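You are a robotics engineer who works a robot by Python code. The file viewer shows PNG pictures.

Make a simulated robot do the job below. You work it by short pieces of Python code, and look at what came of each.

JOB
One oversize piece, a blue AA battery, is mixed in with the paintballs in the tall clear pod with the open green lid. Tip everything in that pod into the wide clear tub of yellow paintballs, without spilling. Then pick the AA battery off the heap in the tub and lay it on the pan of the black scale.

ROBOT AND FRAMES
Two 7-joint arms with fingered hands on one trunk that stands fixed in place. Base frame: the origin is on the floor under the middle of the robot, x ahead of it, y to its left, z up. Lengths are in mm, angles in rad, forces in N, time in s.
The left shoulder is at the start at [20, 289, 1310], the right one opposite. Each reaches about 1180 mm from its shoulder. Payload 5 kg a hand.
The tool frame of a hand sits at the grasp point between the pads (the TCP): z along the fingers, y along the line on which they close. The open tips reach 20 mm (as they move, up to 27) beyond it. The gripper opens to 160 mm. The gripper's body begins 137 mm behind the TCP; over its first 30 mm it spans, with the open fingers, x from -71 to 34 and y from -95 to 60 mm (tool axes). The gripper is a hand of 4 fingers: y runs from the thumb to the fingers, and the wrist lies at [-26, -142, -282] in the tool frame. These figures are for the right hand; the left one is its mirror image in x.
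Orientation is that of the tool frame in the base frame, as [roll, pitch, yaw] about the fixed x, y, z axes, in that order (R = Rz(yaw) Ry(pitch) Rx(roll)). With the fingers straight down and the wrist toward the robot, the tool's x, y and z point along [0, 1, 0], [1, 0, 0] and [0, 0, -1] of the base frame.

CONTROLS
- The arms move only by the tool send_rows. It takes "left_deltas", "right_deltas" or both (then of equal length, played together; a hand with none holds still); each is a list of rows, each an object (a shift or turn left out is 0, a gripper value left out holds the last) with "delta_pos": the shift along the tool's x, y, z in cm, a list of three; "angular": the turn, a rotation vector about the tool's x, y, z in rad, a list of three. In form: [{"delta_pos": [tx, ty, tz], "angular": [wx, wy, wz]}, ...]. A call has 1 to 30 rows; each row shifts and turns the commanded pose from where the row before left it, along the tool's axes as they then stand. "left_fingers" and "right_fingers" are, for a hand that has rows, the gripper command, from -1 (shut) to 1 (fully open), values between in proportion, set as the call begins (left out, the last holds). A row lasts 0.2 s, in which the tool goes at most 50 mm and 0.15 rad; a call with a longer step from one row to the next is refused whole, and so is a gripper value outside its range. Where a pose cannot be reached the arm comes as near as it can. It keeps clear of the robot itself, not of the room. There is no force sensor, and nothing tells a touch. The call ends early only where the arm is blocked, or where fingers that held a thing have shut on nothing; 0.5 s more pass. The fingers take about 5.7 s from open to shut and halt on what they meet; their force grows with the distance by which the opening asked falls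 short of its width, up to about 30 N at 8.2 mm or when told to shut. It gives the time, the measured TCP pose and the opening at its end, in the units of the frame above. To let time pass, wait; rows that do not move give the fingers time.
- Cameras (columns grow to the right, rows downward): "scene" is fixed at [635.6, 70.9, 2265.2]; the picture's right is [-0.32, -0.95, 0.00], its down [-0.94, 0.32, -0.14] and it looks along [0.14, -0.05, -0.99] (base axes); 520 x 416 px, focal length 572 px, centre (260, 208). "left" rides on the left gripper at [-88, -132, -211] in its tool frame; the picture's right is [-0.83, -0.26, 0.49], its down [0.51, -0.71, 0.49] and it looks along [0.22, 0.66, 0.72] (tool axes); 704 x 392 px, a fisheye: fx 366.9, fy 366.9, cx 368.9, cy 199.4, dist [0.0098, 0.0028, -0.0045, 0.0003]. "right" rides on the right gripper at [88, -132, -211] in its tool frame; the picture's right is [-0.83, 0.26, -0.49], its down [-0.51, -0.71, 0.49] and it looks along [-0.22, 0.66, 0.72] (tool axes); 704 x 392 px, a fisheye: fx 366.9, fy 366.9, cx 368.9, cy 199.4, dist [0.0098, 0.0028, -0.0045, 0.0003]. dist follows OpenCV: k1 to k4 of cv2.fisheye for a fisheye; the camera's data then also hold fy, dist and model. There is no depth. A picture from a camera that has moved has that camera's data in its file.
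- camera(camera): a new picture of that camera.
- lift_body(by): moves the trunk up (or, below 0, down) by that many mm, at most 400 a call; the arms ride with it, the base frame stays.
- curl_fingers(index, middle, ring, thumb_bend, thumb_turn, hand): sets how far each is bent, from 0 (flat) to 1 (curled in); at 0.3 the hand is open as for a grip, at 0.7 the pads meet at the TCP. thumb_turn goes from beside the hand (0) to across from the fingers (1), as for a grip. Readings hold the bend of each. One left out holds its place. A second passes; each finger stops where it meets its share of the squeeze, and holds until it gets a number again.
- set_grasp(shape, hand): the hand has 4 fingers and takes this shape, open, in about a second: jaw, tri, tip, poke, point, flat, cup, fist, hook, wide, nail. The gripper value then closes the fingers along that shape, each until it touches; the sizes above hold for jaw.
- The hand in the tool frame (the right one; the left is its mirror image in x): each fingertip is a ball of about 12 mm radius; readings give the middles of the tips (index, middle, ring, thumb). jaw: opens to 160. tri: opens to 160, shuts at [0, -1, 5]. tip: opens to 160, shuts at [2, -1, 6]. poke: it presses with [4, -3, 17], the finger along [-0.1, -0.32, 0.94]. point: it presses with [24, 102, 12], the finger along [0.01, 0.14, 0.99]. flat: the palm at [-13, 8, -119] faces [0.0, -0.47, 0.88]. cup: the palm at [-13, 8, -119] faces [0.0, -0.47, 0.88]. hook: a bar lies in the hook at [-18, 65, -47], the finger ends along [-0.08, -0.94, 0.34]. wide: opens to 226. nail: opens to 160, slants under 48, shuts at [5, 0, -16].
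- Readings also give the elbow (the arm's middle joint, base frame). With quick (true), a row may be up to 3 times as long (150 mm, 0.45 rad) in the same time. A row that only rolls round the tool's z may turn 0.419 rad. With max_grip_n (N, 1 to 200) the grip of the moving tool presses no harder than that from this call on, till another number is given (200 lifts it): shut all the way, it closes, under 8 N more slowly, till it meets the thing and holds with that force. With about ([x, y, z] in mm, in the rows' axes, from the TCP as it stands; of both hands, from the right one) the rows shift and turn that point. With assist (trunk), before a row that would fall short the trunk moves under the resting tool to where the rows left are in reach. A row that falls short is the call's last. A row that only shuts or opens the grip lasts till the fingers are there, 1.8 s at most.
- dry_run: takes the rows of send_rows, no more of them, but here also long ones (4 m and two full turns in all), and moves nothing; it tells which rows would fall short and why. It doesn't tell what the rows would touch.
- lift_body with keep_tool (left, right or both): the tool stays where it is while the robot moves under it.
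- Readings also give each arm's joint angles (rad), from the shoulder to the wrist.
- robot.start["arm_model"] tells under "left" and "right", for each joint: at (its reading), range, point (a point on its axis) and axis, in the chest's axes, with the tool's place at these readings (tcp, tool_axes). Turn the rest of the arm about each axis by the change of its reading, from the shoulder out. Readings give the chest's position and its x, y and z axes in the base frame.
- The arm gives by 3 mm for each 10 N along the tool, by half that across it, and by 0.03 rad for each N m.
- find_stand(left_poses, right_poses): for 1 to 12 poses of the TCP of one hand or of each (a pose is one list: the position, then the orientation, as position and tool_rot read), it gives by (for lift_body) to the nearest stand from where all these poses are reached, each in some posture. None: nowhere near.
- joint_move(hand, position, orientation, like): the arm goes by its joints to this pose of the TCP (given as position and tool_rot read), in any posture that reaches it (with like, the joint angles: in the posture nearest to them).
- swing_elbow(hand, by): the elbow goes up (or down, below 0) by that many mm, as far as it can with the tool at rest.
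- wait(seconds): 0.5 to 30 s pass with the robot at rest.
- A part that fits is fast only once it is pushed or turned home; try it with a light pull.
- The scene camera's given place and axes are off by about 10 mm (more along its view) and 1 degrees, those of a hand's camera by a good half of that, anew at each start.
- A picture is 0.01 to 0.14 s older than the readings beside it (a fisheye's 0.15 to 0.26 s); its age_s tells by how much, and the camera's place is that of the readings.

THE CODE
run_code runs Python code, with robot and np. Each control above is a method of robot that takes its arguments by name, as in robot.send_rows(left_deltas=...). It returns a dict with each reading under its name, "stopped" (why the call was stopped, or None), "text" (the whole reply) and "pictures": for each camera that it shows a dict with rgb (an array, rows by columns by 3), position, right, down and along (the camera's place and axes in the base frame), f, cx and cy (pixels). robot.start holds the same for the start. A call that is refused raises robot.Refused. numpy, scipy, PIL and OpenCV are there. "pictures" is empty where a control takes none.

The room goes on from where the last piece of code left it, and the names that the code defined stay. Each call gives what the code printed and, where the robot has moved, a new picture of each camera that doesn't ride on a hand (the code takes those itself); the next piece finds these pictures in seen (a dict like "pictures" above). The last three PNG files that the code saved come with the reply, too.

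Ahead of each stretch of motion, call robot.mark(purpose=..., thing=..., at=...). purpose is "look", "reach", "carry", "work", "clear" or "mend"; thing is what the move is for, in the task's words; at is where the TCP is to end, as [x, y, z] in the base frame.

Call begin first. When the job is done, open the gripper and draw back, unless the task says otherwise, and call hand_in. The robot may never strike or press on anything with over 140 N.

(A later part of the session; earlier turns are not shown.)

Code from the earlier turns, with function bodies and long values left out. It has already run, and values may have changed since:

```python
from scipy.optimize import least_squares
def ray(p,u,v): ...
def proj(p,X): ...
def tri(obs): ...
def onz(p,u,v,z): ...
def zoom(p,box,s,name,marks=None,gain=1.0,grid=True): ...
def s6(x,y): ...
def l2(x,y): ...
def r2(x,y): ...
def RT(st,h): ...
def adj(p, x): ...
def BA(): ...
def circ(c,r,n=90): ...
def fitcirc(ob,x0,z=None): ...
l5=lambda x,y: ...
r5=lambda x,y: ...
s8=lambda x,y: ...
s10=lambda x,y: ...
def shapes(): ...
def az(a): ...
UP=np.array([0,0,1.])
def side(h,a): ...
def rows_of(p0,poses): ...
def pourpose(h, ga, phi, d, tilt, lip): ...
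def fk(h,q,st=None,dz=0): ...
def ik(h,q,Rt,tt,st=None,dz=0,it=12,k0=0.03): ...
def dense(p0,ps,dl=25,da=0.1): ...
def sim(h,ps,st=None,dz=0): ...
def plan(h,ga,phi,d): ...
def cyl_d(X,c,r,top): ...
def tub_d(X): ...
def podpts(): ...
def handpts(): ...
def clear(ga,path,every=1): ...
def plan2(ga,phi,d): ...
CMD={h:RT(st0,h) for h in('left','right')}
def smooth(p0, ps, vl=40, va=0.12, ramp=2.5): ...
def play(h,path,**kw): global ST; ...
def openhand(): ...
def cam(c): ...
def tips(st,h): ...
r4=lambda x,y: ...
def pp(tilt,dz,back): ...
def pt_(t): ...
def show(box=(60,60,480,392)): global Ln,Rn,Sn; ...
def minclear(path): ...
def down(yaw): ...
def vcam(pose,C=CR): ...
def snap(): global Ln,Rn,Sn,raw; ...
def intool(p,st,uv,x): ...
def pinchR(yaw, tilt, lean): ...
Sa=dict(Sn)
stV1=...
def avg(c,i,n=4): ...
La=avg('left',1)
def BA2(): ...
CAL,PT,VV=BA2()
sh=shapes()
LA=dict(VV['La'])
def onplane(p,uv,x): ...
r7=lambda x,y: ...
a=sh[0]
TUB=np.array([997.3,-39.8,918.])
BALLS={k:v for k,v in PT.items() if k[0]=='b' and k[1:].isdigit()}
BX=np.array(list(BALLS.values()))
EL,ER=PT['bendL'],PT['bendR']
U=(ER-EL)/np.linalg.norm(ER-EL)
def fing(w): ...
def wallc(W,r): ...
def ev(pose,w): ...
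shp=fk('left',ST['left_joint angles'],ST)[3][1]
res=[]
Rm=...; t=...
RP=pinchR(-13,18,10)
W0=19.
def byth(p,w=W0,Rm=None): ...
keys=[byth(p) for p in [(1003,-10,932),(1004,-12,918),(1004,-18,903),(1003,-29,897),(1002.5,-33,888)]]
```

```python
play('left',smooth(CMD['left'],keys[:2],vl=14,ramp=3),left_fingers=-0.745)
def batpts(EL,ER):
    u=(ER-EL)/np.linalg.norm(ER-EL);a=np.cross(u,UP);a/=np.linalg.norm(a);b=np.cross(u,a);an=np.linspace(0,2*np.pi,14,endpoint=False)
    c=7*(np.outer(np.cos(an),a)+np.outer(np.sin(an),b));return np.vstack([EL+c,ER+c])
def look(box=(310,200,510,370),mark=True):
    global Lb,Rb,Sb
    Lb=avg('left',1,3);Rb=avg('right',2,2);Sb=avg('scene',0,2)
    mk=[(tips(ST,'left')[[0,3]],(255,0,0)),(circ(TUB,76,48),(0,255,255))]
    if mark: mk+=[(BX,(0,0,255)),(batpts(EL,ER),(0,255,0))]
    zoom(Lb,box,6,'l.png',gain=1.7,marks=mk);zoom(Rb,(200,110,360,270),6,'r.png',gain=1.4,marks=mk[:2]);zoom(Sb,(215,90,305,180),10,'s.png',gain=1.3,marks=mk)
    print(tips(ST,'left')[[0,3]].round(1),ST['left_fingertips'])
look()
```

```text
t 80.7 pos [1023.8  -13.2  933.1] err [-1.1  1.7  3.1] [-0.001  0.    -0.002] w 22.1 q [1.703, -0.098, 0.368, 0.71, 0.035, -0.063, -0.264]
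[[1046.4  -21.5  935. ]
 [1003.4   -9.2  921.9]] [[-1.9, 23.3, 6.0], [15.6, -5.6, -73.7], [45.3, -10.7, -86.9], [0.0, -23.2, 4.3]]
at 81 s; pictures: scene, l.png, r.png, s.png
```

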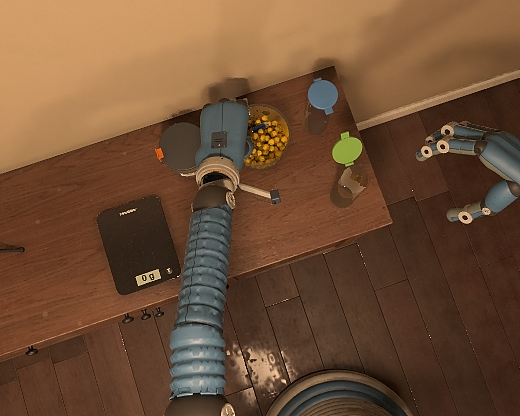

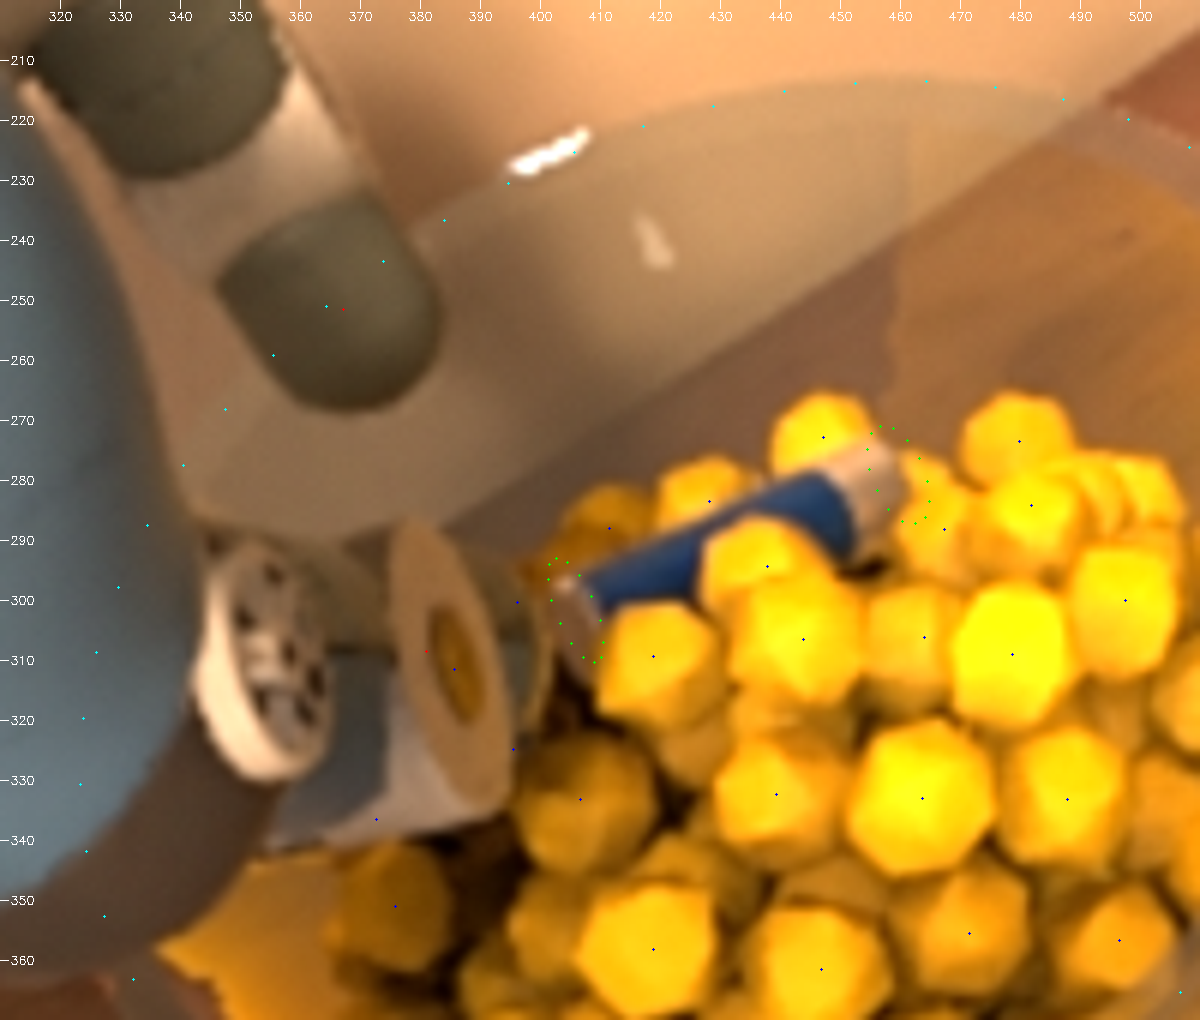

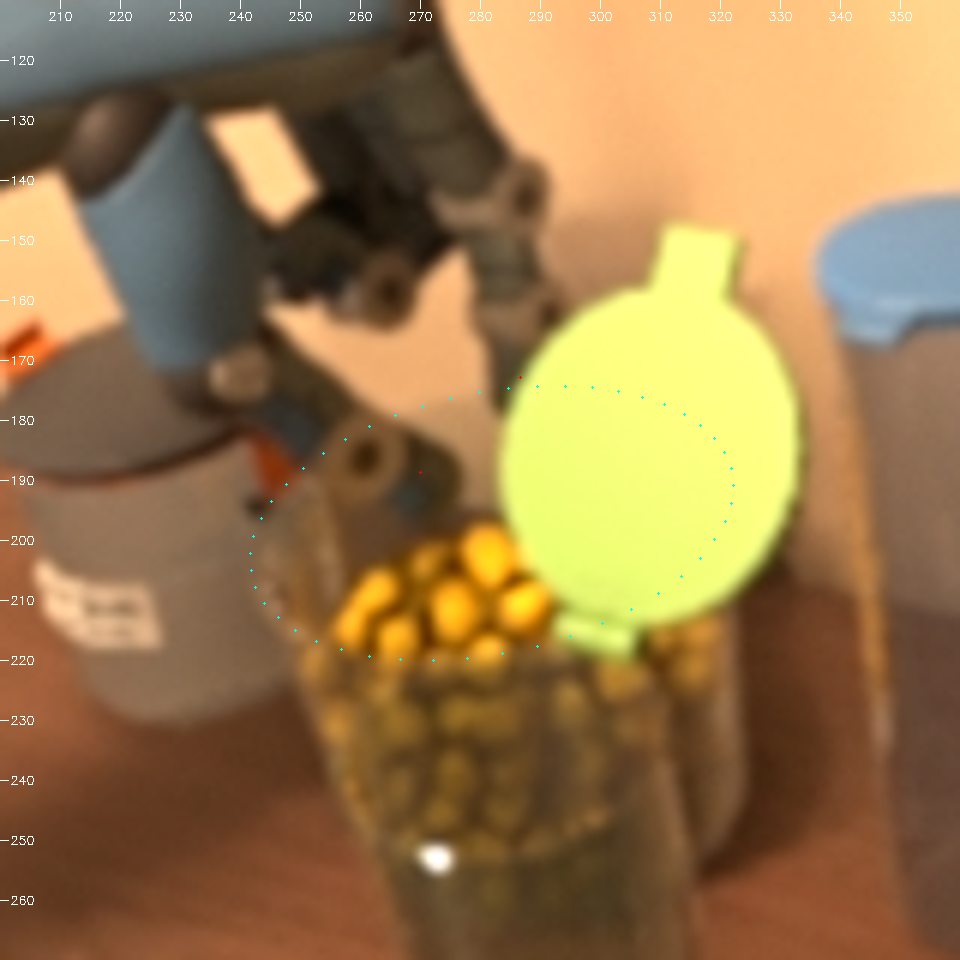

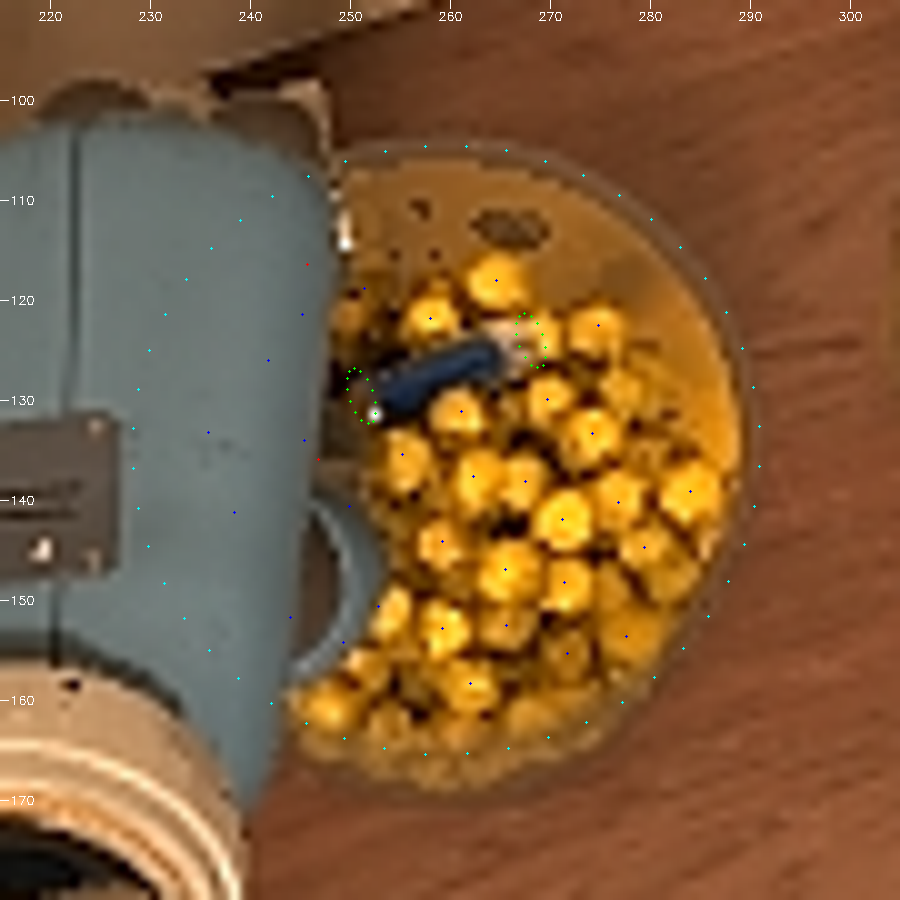

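```python
OFF=np.array([0.5,-1.8,-3.])
play('left',smooth(CMD['left'],[(a,b+OFF) for a,b in keys[2:4]],vl=3,ramp=2))
look()
```

```text
t 84.2 pos [1024.4  -31.6  907. ] err [0.  2.1 1. ] [-0.002  0.001 -0.003] w 23.6 q [1.641, -0.143, 0.337, 0.623, 0.044, -0.077, -0.239]
[[1047.   -39.9  908.9]
 [1003.1  -27.1  896.1]] [[-1.9, 23.3, 6.0], [15.6, -5.6, -73.7], [45.3, -10.7, -86.9], [0.2, -24.1, 3.7]]
at 87 s; pictures: scene, l.png, r.png, s.png
```

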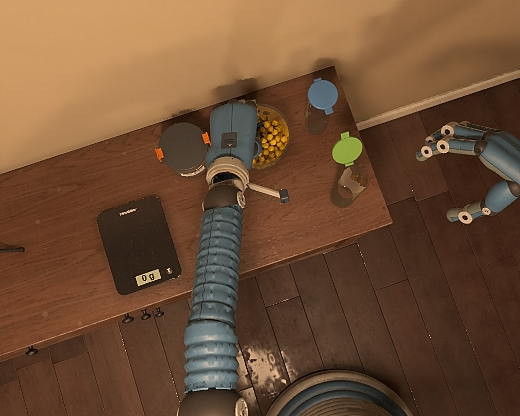

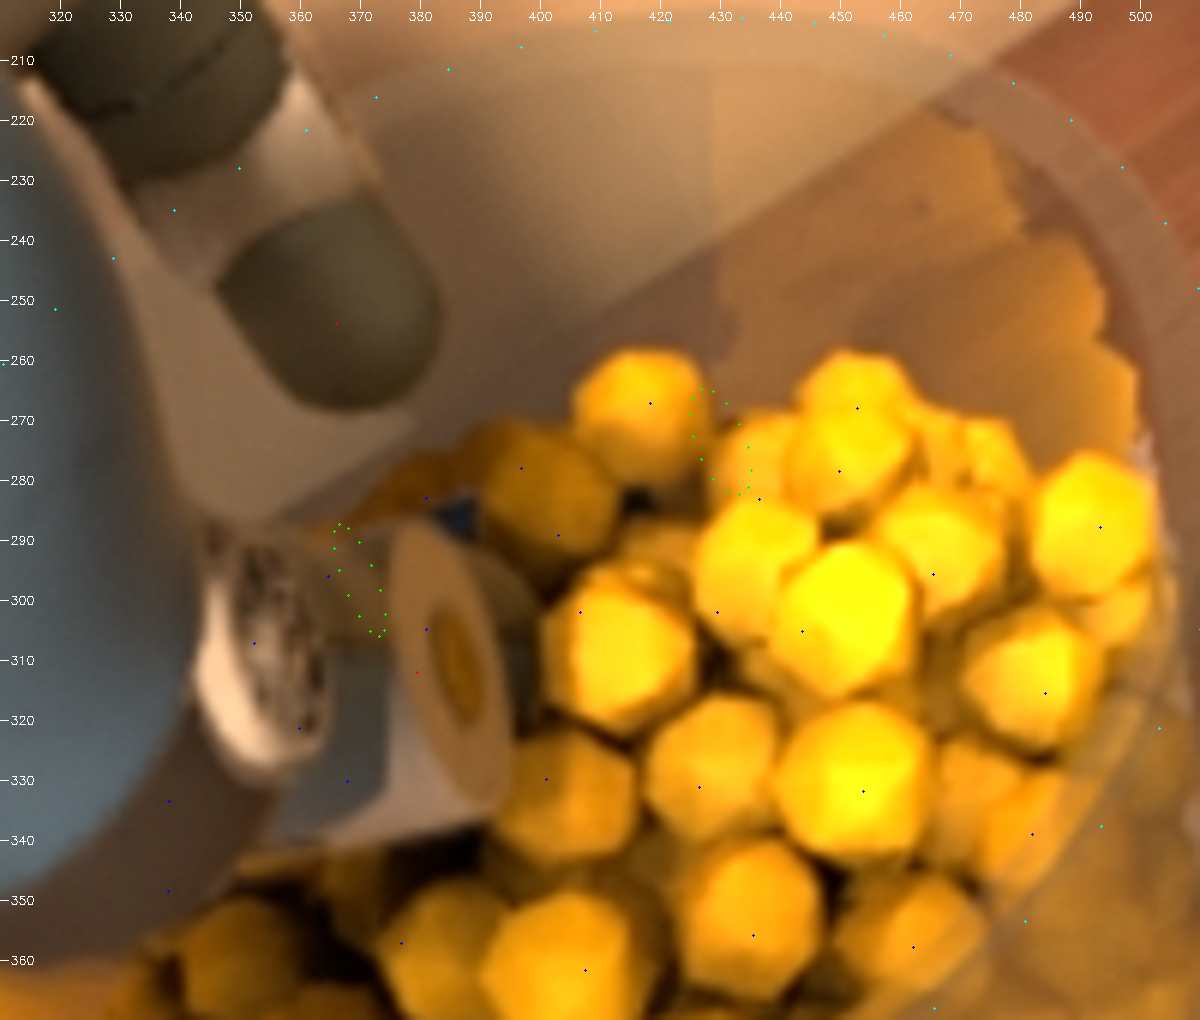

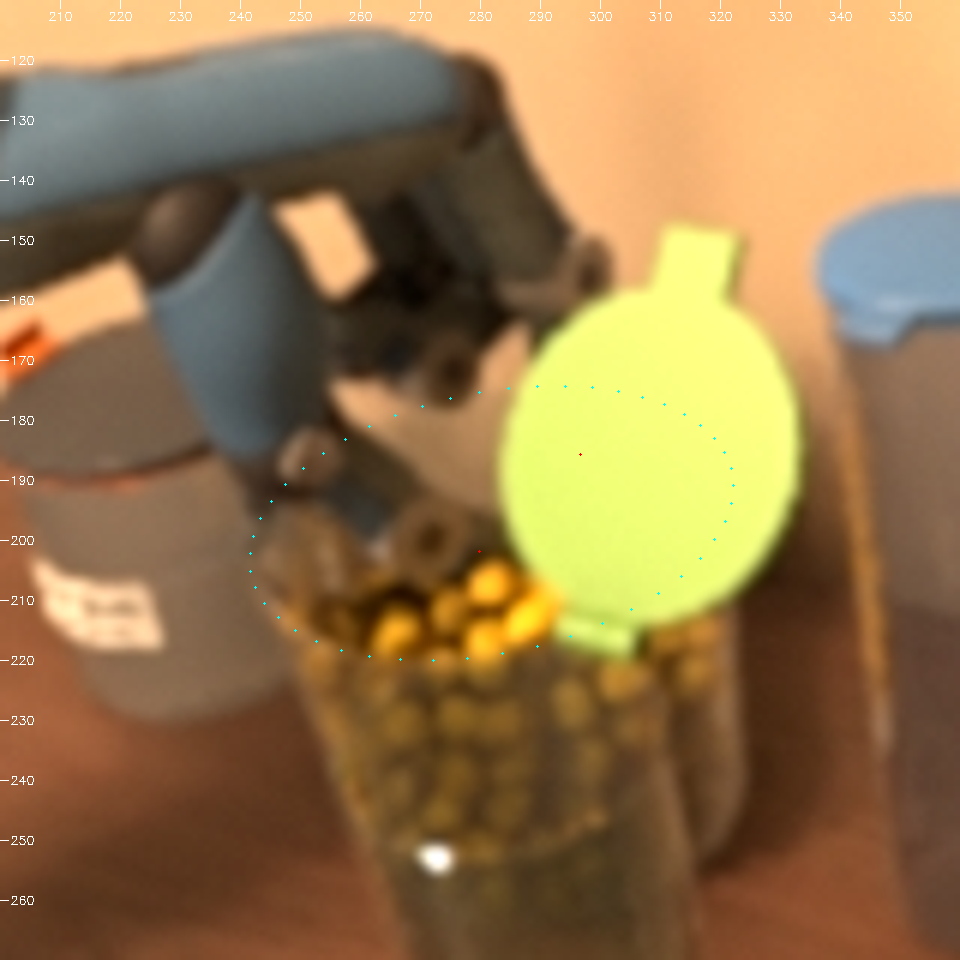

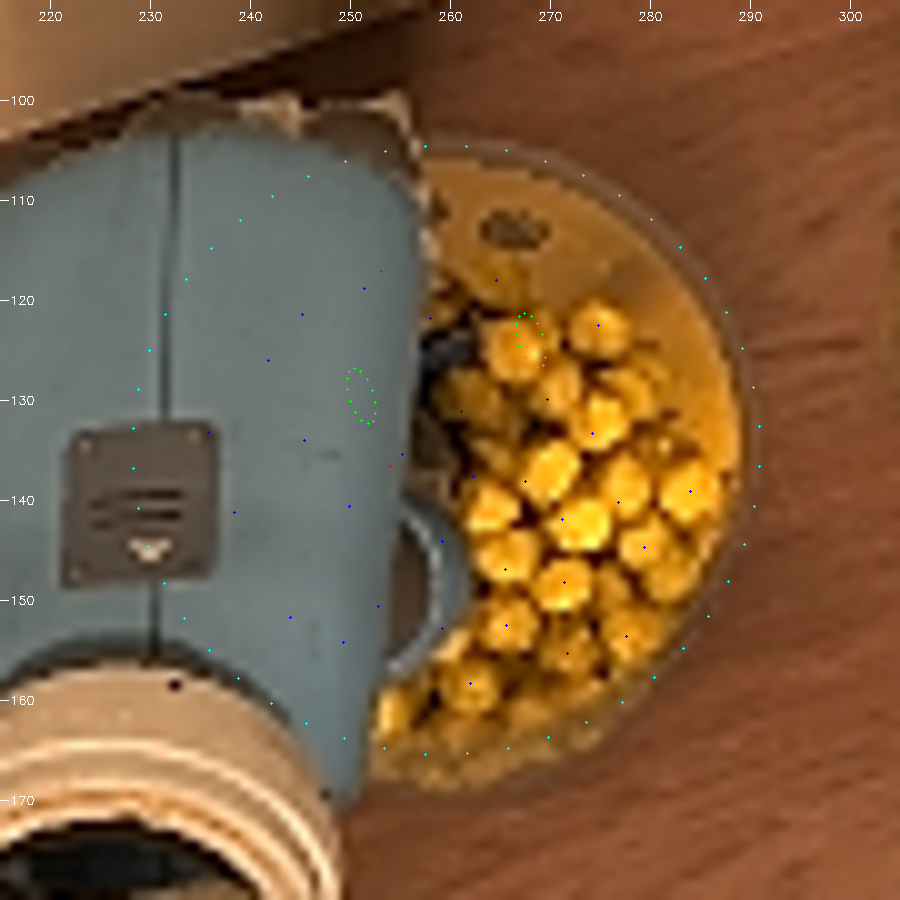

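```python
def gam(p,g=0.55):
    q=dict(p);q['rgb']=255*(np.asarray(p['rgb'],float)/255)**g;return q
Lb=avg('left',1,6);Sb=avg('scene',0,6)
bp=np.vstack([batpts(EL,ER),np.linspace(EL,ER,11)])
zoom(gam(Lb),(345,250,445,325),12,'l.png',marks=[(bp,(0,255,0))])
zoom(gam(Sb),(245,112,280,145),28,'s.png',marks=[(bp,(0,255,0))])
zoom(gam(Sa),(245,112,280,145),28,'s0.png')
print(tri([(Lb,416.7,269),(Sb,266.5,124.8)]),tri([(Lb,401,283.5),(Sb,261.5,129.8)]),tri([(Lb,413,308),(Sb,264,141)]))
```

```text
(array([1022.8,  -65.4,  892.2]), [0.9, 0.9]) (array([1013. ,  -49.5,  898.1]), [0.4, 0.4]) (array([982.4, -46.1, 905.5]), [0.2, 0.2])
at 95 s; pictures: l.png, s.png, s0.png
```

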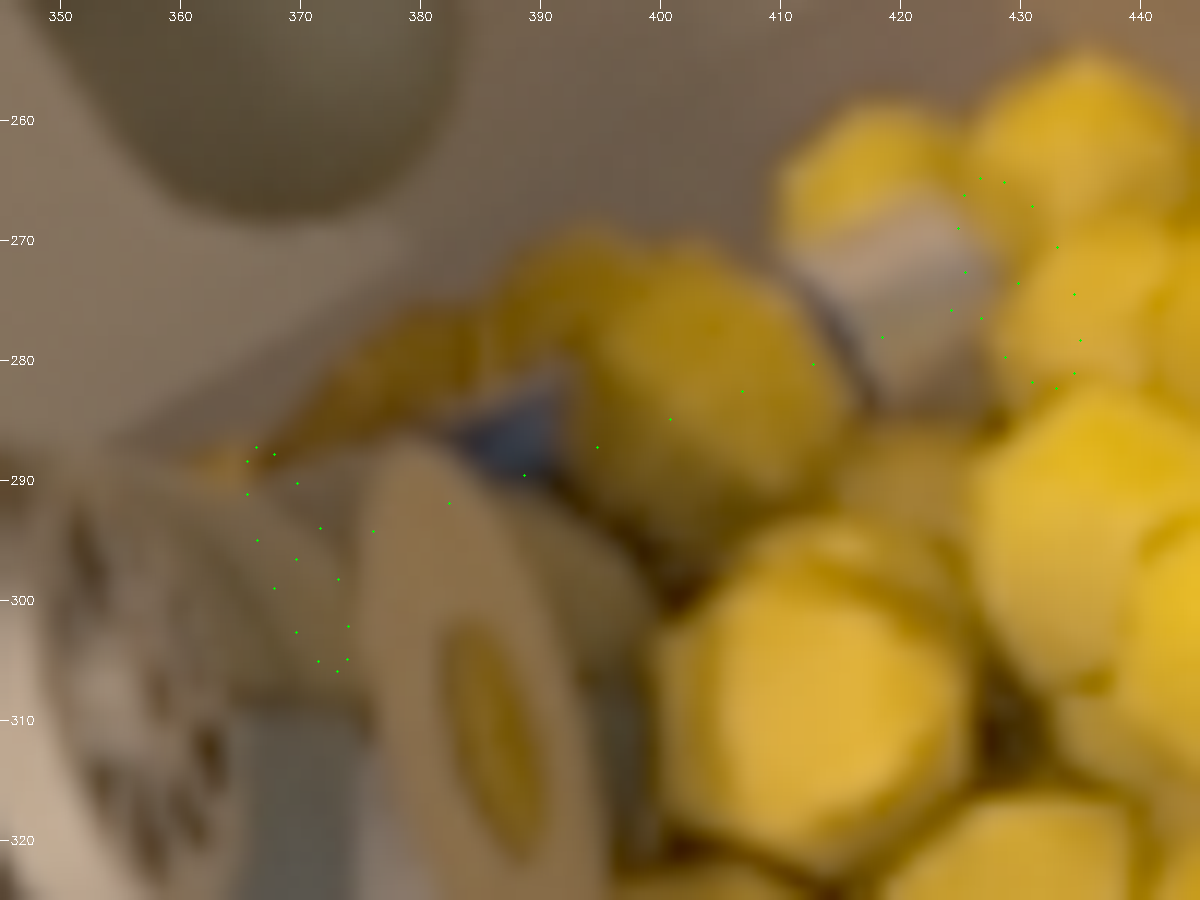

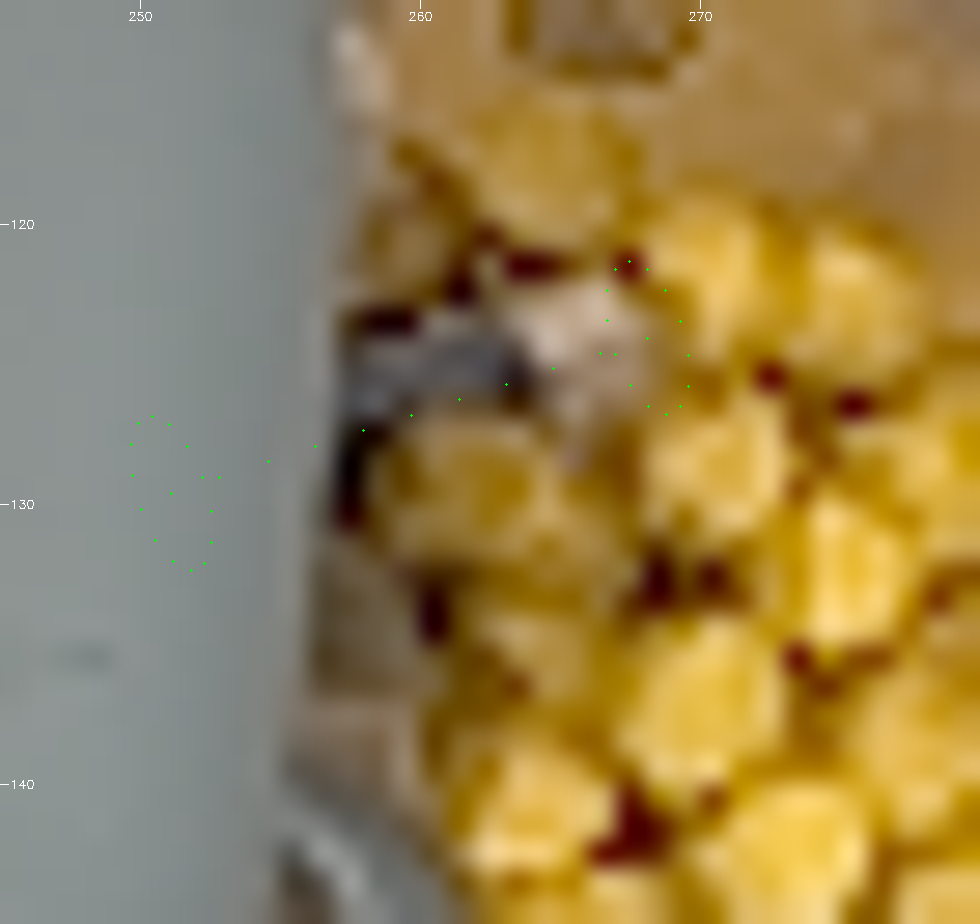

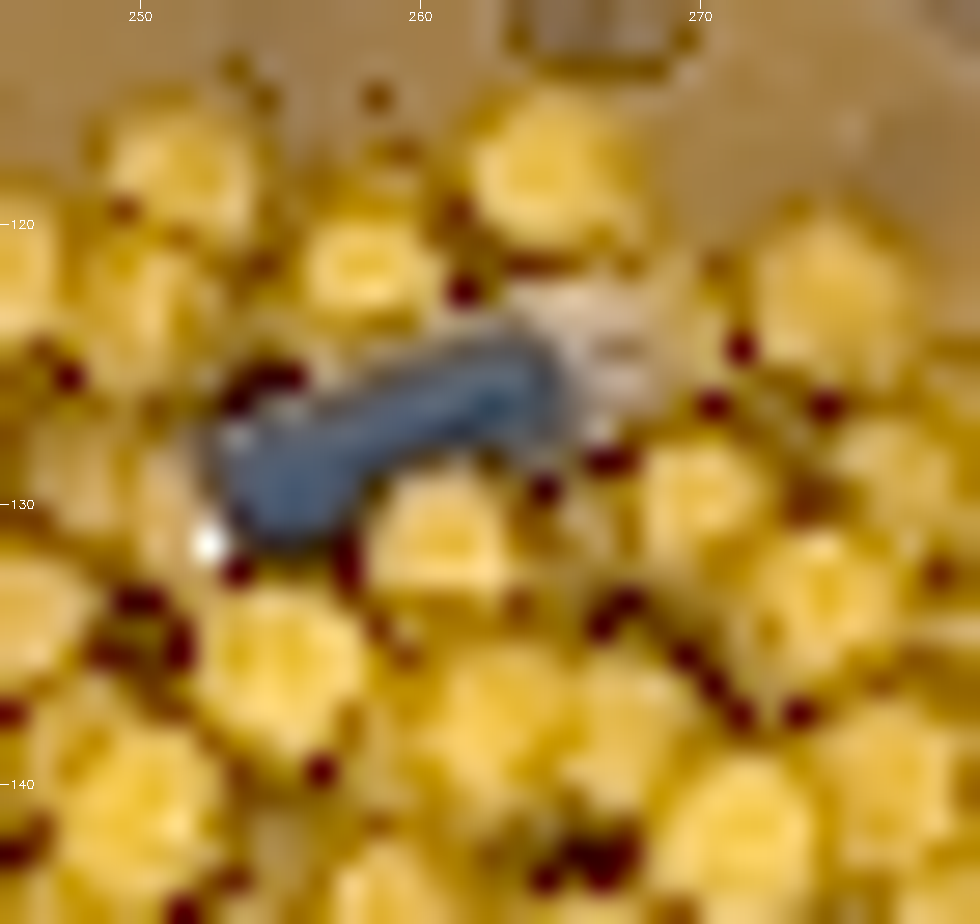

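```python
Lb=avg('left',1,5);Sb=avg('scene',0,5)
def fitbat(edges,bands,x0):
    def f(x):
        c=x[:3];u=np.array([x[3],1,x[4]]);u/=np.linalg.norm(u);r=[]
        for p,uv,sg in edges:
            o,d=ray(p,*uv);n=np.cross(d,u);n/=np.linalg.norm(n);r.append((o-c)@n-7*sg)
        for p,uv in bands:
            o,d=ray(p,*uv);X=o+d*((c-o)@d-7);r.append((X-c)@u)
        return r
    s=least_squares(f,x0);c=s.x[:3];u=np.array([s.x[3],1,s.x[4]]);u/=np.linalg.norm(u);print(np.round(s.fun,1));return c+u*39,c-u*10
EL2,ER2=fitbat([(Sb,uv,1) for uv in [(257.5,123.8),(260,123.3),(263,122.7),(266,122.0)]]+[(Lb,uv,1) for uv in [(383,285),(391,280.5),(410,271.5),(420,266.5)]],[(Sb,(263.5,125)),(Lb,(414,277))],[1027,-62,878,0,0])
print(EL2.round(1),ER2.round(1))
bp=np.vstack([batpts(EL2,ER2),np.linspace(EL2,ER2,11)])
zoom(gam(Lb),(345,250,445,325),12,'l.png',marks=[(bp,(0,255,0))])
zoom(gam(Sb),(245,112,280,145),28,'s.png',marks=[(bp,(0,255,0))])
```

```text
[ 0.1 -0.  -0.1 -0.  -0.2  0.2 -0.  -0.   0.4 -0.4]
[1030.8  -21.   881.9] [1026.2  -69.7  879.3]
at 103 s; pictures: l.png, s.png
```

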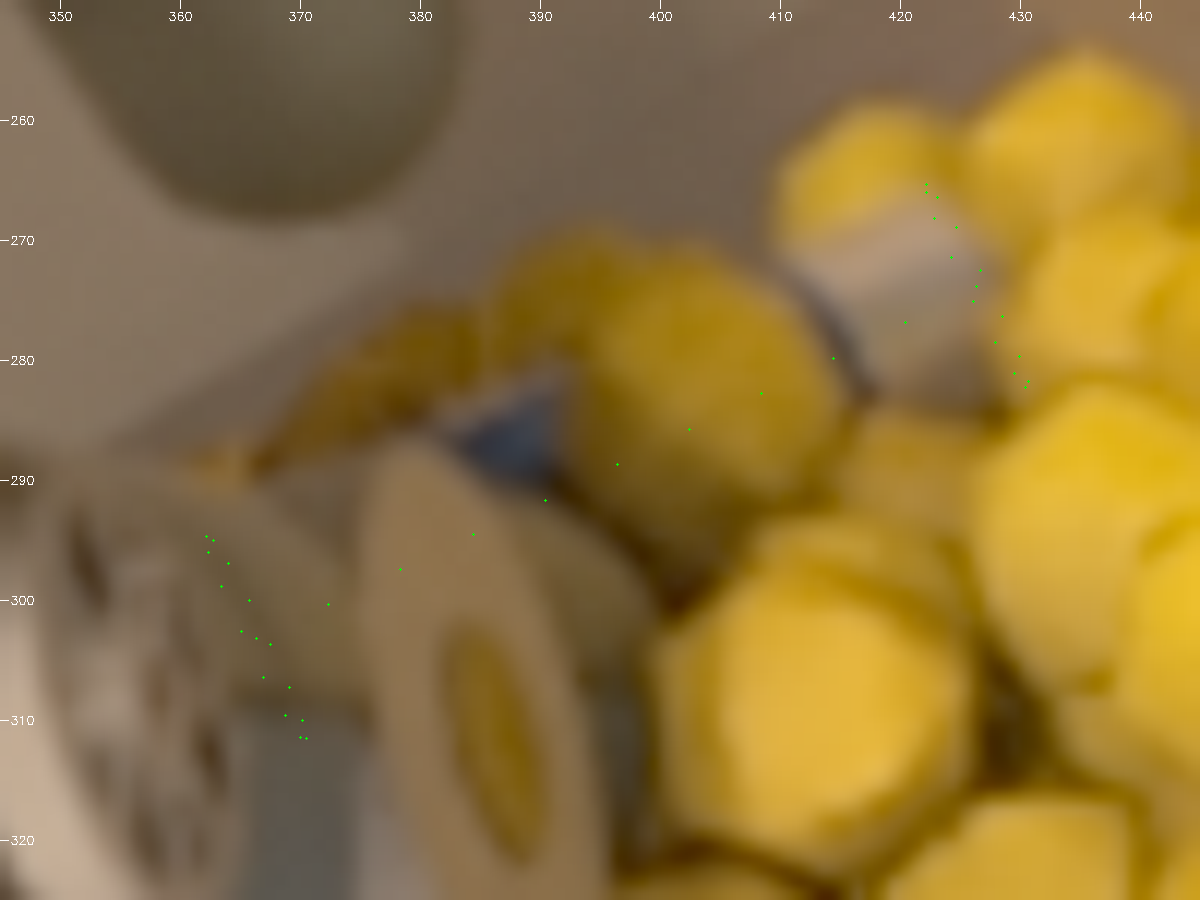

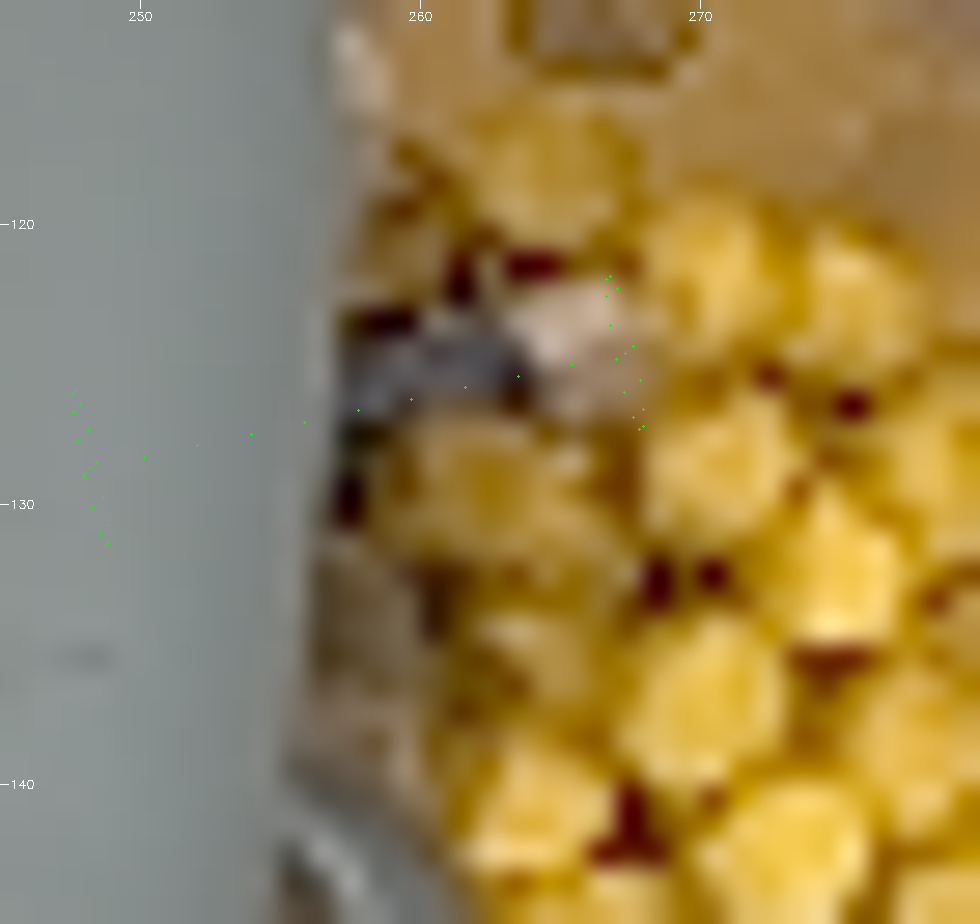

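```python
EL,ER=EL2,ER2;U=(ER-EL)/np.linalg.norm(ER-EL)
tg=byth((1001,-11,916));tg=(tg[0],tg[1]+OFF)
robot.mark(purpose='look',thing='blue AA battery',at=tg[1].round().tolist())
play('left',smooth(CMD['left'],[tg],vl=6,ramp=2))
def look2():
    global Lb,Sb
    Lb=avg('left',1,4);Sb=avg('scene',0,4)
    mk=[(batpts(EL,ER),(0,255,0)),(tips(ST,'left')[[0,3]],(255,0,0))]
    zoom(gam(Lb,.7),(350,235,500,365),8,'l.png',marks=mk)
    zoom(gam(Sb,.7),(238,110,290,160),20,'s.png',marks=mk)
    print(tips(ST,'left')[[0,3]].round(1),ST['left_fingertips'])
look2()
```

```text
t 104.7 pos [1022.   -14.3  926.7] err [-0.4  1.4  1.7] [-0.003 -0.001 -0.   ] w 22.8 q [1.702, -0.096, 0.372, 0.723, 0.031, -0.049, -0.262]
[[1044.6  -22.5  928.6]
 [1000.7   -9.9  915.7]] [[-1.9, 23.3, 6.0], [15.6, -5.6, -73.7], [45.3, -10.7, -86.9], [0.2, -24.1, 3.7]]
at 105 s; pictures: scene, l.png, s.png
```

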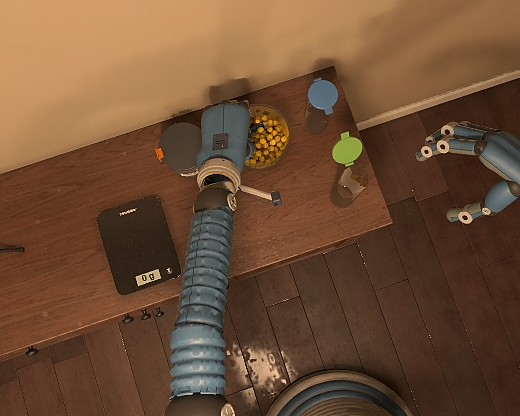

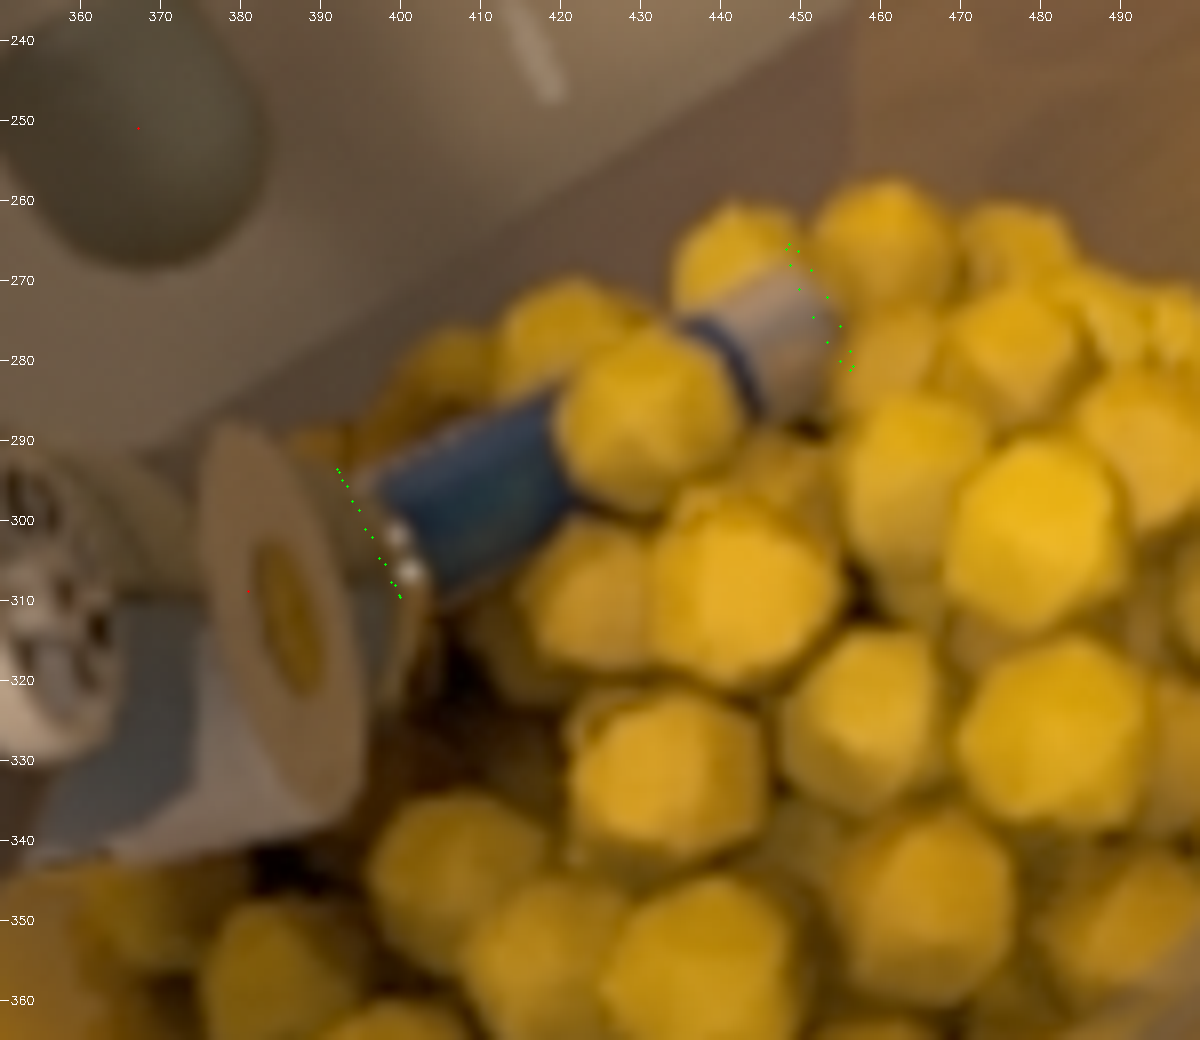

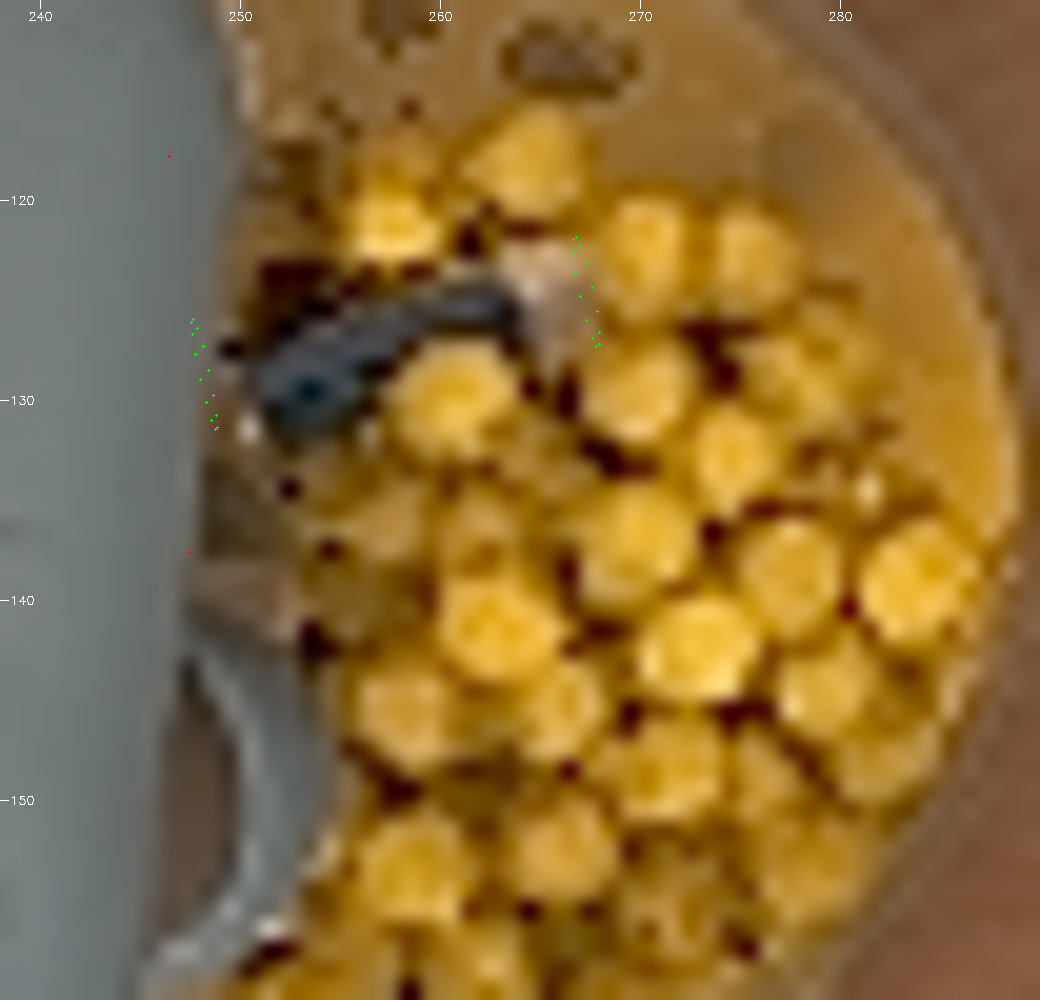

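```python
N={'endblue':((401.5,302),(250.5,129.3)),'band':((441,281),(263.6,125.3)),'c1':((430.5,287.5),(260.6,130)),'c2':((424.5,309),(257.3,135.7)),'c3':((417,314),(254,133)),'c4':((442.5,309),(263,141)),'b16':((433,332),(258.3,145.3)),'b3':((421,279),(257.6,121.3)),'c5':((440,305),(262,136.5)),'c6':((415,331),(255.5,140))}
NB={}
for k,(a,b) in N.items(): NB[k],e=tri([(Lb,*a),(Sb,*b)]);print(k,NB[k],e)
for z in (880,885,890): print(onz(Lb,407,345,z),onz(Lb,420,355,z),onz(Lb,386,358,z),onz(Lb,437,357,z+12))
EL,ER=fitbat([(Sb,uv,1) for uv in [(251,126.8),(255,125.3),(260,123.8),(265,122.2)]]+[(Sb,uv,-1) for uv in [(252.5,132.2),(255,131.3),(266,128.3)]]+[(Lb,uv,1) for uv in [(397,293.7),(408,288),(419,283),(436,274.2),(447,268.5)]]+[(Lb,uv,-1) for uv in [(405.5,310.5),(416,304.5),(448,288)]],[(Sb,(263.6,125.3)),(Lb,(442.5,280))],[1027,-62,878,0,0])
U=(ER-EL)/np.linalg.norm(ER-EL);print(EL.round(1),ER.round(1))
```

```text
endblue [1027.5  -25.1  882.1] [0.8, 0.8]
band [1028.3  -59.9  877. ] [0.6, 0.6]
c1 [1015.   -47.8  892. ] [0.4, 0.4]
c2 [1005.3  -35.7  886.7] [0.5, 0.5]
c3 [1018.9  -30.7  870.2] [1.2, 1.2]
c4 [984.  -43.7 902.1] [0.2, 0.2]
b16 [980.1 -30.4 891.6] [0.1, 0.1]
b3 [1043.2  -48.9  875.9] [0.9, 0.9]
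c5 [999.2 -46.  888.3] [0.4, 0.4]
c6 [996.9 -24.9 882.6] [3.9, 3.9]
[991.1 -11.  880. ] [977.9 -15.1 880. ] [990.8   6.3 880. ] [961.4 -23.6 892. ]
[987.4 -11.2 885. ] [974.5 -15.2 885. ] [987.1   5.7 885. ] [958.3 -23.5 897. ]
[983.7 -11.4 890. ] [971.1 -15.3 890. ] [983.4   5.1 890. ] [955.1 -23.4 902. ]
[-0.3  0.3  0.3  0.4 -0.1  0.2 -0.8  0.1  0.3 -0.1 -0.  -0.  -0.4  0.1 -0.  -0.1  0.1]
[1025.7  -20.   884.8] [1027.   -68.3  876.5]
at 105 s; pictures: none, as the robot has not moved
```

```python
EL=np.array([1026.4,-20.5,884]);U=(ER-EL)/np.linalg.norm(ER-EL)
for k in ('b7','b8','b9','b17','b18'): BALLS.pop(k,None)
BALLS.update({k:NB[k] for k in('c1','c2','c3','c4','c5','b16','b3')});BALLS.update(b17=np.array([987.,-11,885]),b18=np.array([974.,-15,886]),d1=np.array([989.,6,883]))
BX=np.array(list(BALLS.values()))
RP2=pinchR(-7,17,10);W0=20.
keys=[byth((1003,-14,900),Rm=pinchR(-10,17.5,10),w=W0),byth((1003.5,-18,887),Rm=RP2,w=W0),byth((1004,-28,881),Rm=RP2,w=W0)]
for k in dense(RT(ST,'left'),keys,dl=6)[0]: print(k[1].round(1),ev(k,W0))
print(robot.dry_run(left_deltas=rows_of(CMD['left'],keys))['text'])
```

```text
[1022.9  -14.8  921.8] {'wall': np.float64(8.0), 'ov': {}, 'sum': 0, 'bat': (np.float64(25.0), np.float64(17.3)), 'idx': array([1046.,  -23.,  923.]), 'th': array([1001.,  -12.,  910.]), 'ip': array([978.,  -2., 934.])}
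[1023.7  -15.4  916.9] {'wall': np.float64(5.2), 'ov': {}, 'sum': 0, 'bat': (np.float64(21.1), np.float64(13.3)), 'idx': array([1047.,  -23.,  918.]), 'th': array([1002.,  -13.,  905.]), 'ip': array([979.,  -3., 929.])}
[1024.6  -15.9  912. ] {'wall': np.float64(2.4), 'ov': {}, 'sum': 0, 'bat': (np.float64(17.5), np.float64(9.6)), 'idx': array([1048.,  -23.,  913.]), 'th': array([1003.,  -14.,  900.]), 'ip': array([980.,  -4., 924.])}
[1024.8  -16.9  907.6] {'wall': np.float64(0.5), 'ov': {'b17': 2}, 'sum': 2, 'bat': (np.float64(14.2), np.float64(6.9)), 'idx': array([1048.,  -23.,  908.]), 'th': array([1003.,  -15.,  896.]), 'ip': array([980.,  -6., 920.])}
[1025.   -17.8  903.2] {'wall': np.float64(-1.3), 'ov': {'c2': 1, 'b17': 4}, 'sum': 6, 'bat': (np.float64(11.3), np.float64(4.7)), 'idx': array([1049.,  -24.,  904.]), 'th': array([1003.,  -17.,  891.]), 'ip': array([980.,  -8., 916.])}
[1025.3  -18.8  898.8] {'wall': np.float64(-3.1), 'ov': {'c2': 3, 'b17': 7}, 'sum': 11, 'bat': (np.float64(8.7), np.float64(3.1)), 'idx': array([1049.,  -25.,  899.]), 'th': array([1004.,  -18.,  887.]), 'ip': array([980., -10., 911.])}
[1025.5  -23.8  895.8] {'wall': np.float64(-3.7), 'ov': {'b16': 4, 'c2': 8, 'b17': 7, 'b18': 1}, 'sum': 21, 'bat': (np.float64(7.6), np.float64(1.8)), 'idx': array([1049.,  -30.,  896.]), 'th': array([1004.,  -23.,  884.]), 'ip': array([980., -15., 908.])}
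[1025.8  -28.8  892.8] {'wall': np.float64(-3.6), 'ov': {'b16': 8, 'c2': 11, 'c3': 2, 'c5': 1, 'b17': 5, 'b18': 2}, 'sum': 33, 'bat': (np.float64(6.7), np.float64(1.6)), 'idx': array([1050.,  -35.,  893.]), 'th': array([1004.,  -28.,  881.]), 'ip': array([981., -20., 905.])}
every row is in reach
left fingertips at the last pose, as now bent (base frame): [[1048.0, -34.0, 896.0], [1003.0, 4.0, 960.0], [999.0, 35.0, 965.0], [1003.0, -26.0, 884.0]]
at 105 s; pictures: scene
```

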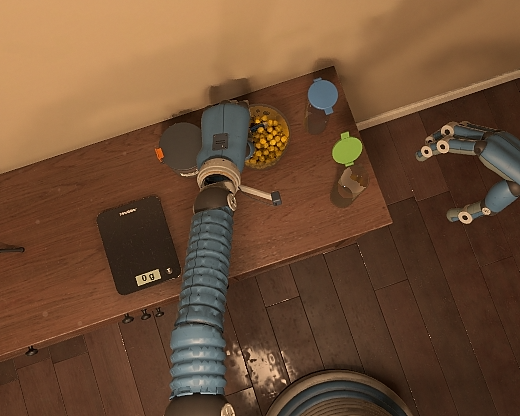

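```python
RP2=pinchR(-7,18,10);W0=16.
keys=[byth((1003,-14,900),Rm=pinchR(-10,18,10),w=W0),byth((1003.5,-19,887),Rm=RP2,w=W0),byth((1004,-28,880.5),Rm=RP2,w=W0)]
for k in keys: print(k[1].round(1),ev(k,W0))
OFF=np.array([0.2,-1.8,-1.3])
robot.mark(purpose='reach',thing='blue AA battery',at=keys[-1][1].round().tolist())
play('left',smooth(CMD['left'],[(a,b+OFF) for a,b in keys],vl=3,ramp=2),left_fingers=-0.795)
def look2(box=(325,225,475,355)):
    global Lb,Sb
    Lb=avg('left',1,2);Sb=avg('scene',0,2)
    mk=[(batpts(EL,ER),(0,255,0)),(tips(ST,'left')[[0,3]],(255,0,0)),(circ(TUB,76,48),(0,255,255))]
    zoom(gam(Lb,.7),box,8,'l.png',marks=mk)
    zoom(gam(Sb,.7),(225,98,300,172),14,'s.png',marks=mk)
    print(tips(ST,'left')[[0,3]].round(1),ST['left_fingertips'])
look2()
```

```text
[1022.6  -15.5  911.6] {'wall': np.float64(5.4), 'ov': {}, 'sum': 0, 'bat': (np.float64(14.7), np.float64(9.6)), 'idx': array([1044.,  -22.,  912.]), 'th': array([1003.,  -14.,  900.]), 'ip': array([979.,  -4., 924.])}
[1023.2  -19.5  898.6] {'wall': np.float64(0.2), 'ov': {'c2': 4, 'b17': 7}, 'sum': 13, 'bat': (np.float64(5.3), np.float64(2.9)), 'idx': array([1045.,  -25.,  899.]), 'th': array([1004.,  -19.,  887.]), 'ip': array([979., -11., 911.])}
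[1023.7  -28.5  892.1] {'wall': np.float64(0.1), 'ov': {'b16': 9, 'c2': 11, 'c3': 2, 'c5': 1, 'b17': 6, 'b18': 3}, 'sum': 35, 'bat': (np.float64(2.7), np.float64(1.6)), 'idx': array([1046.,  -34.,  892.]), 'th': array([1004.,  -28.,  880.]), 'ip': array([980., -20., 904.])}
t 108.6 pos [1023.8  -29.6  894.2] err [-0.1  0.7  3.4] [-0.001  0.    -0.   ] w 17.6 q [1.662, -0.244, 0.084, 0.672, 0.169, -0.005, -0.04]
[[1044.4  -36.2  895. ]
 [1005.4  -27.8  882.6]] [[-3.0, 20.5, 6.4], [15.7, -6.6, -74.5], [45.3, -10.7, -86.9], [0.5, -21.2, 5.3]]
at 110 s; pictures: scene, l.png, s.png
```

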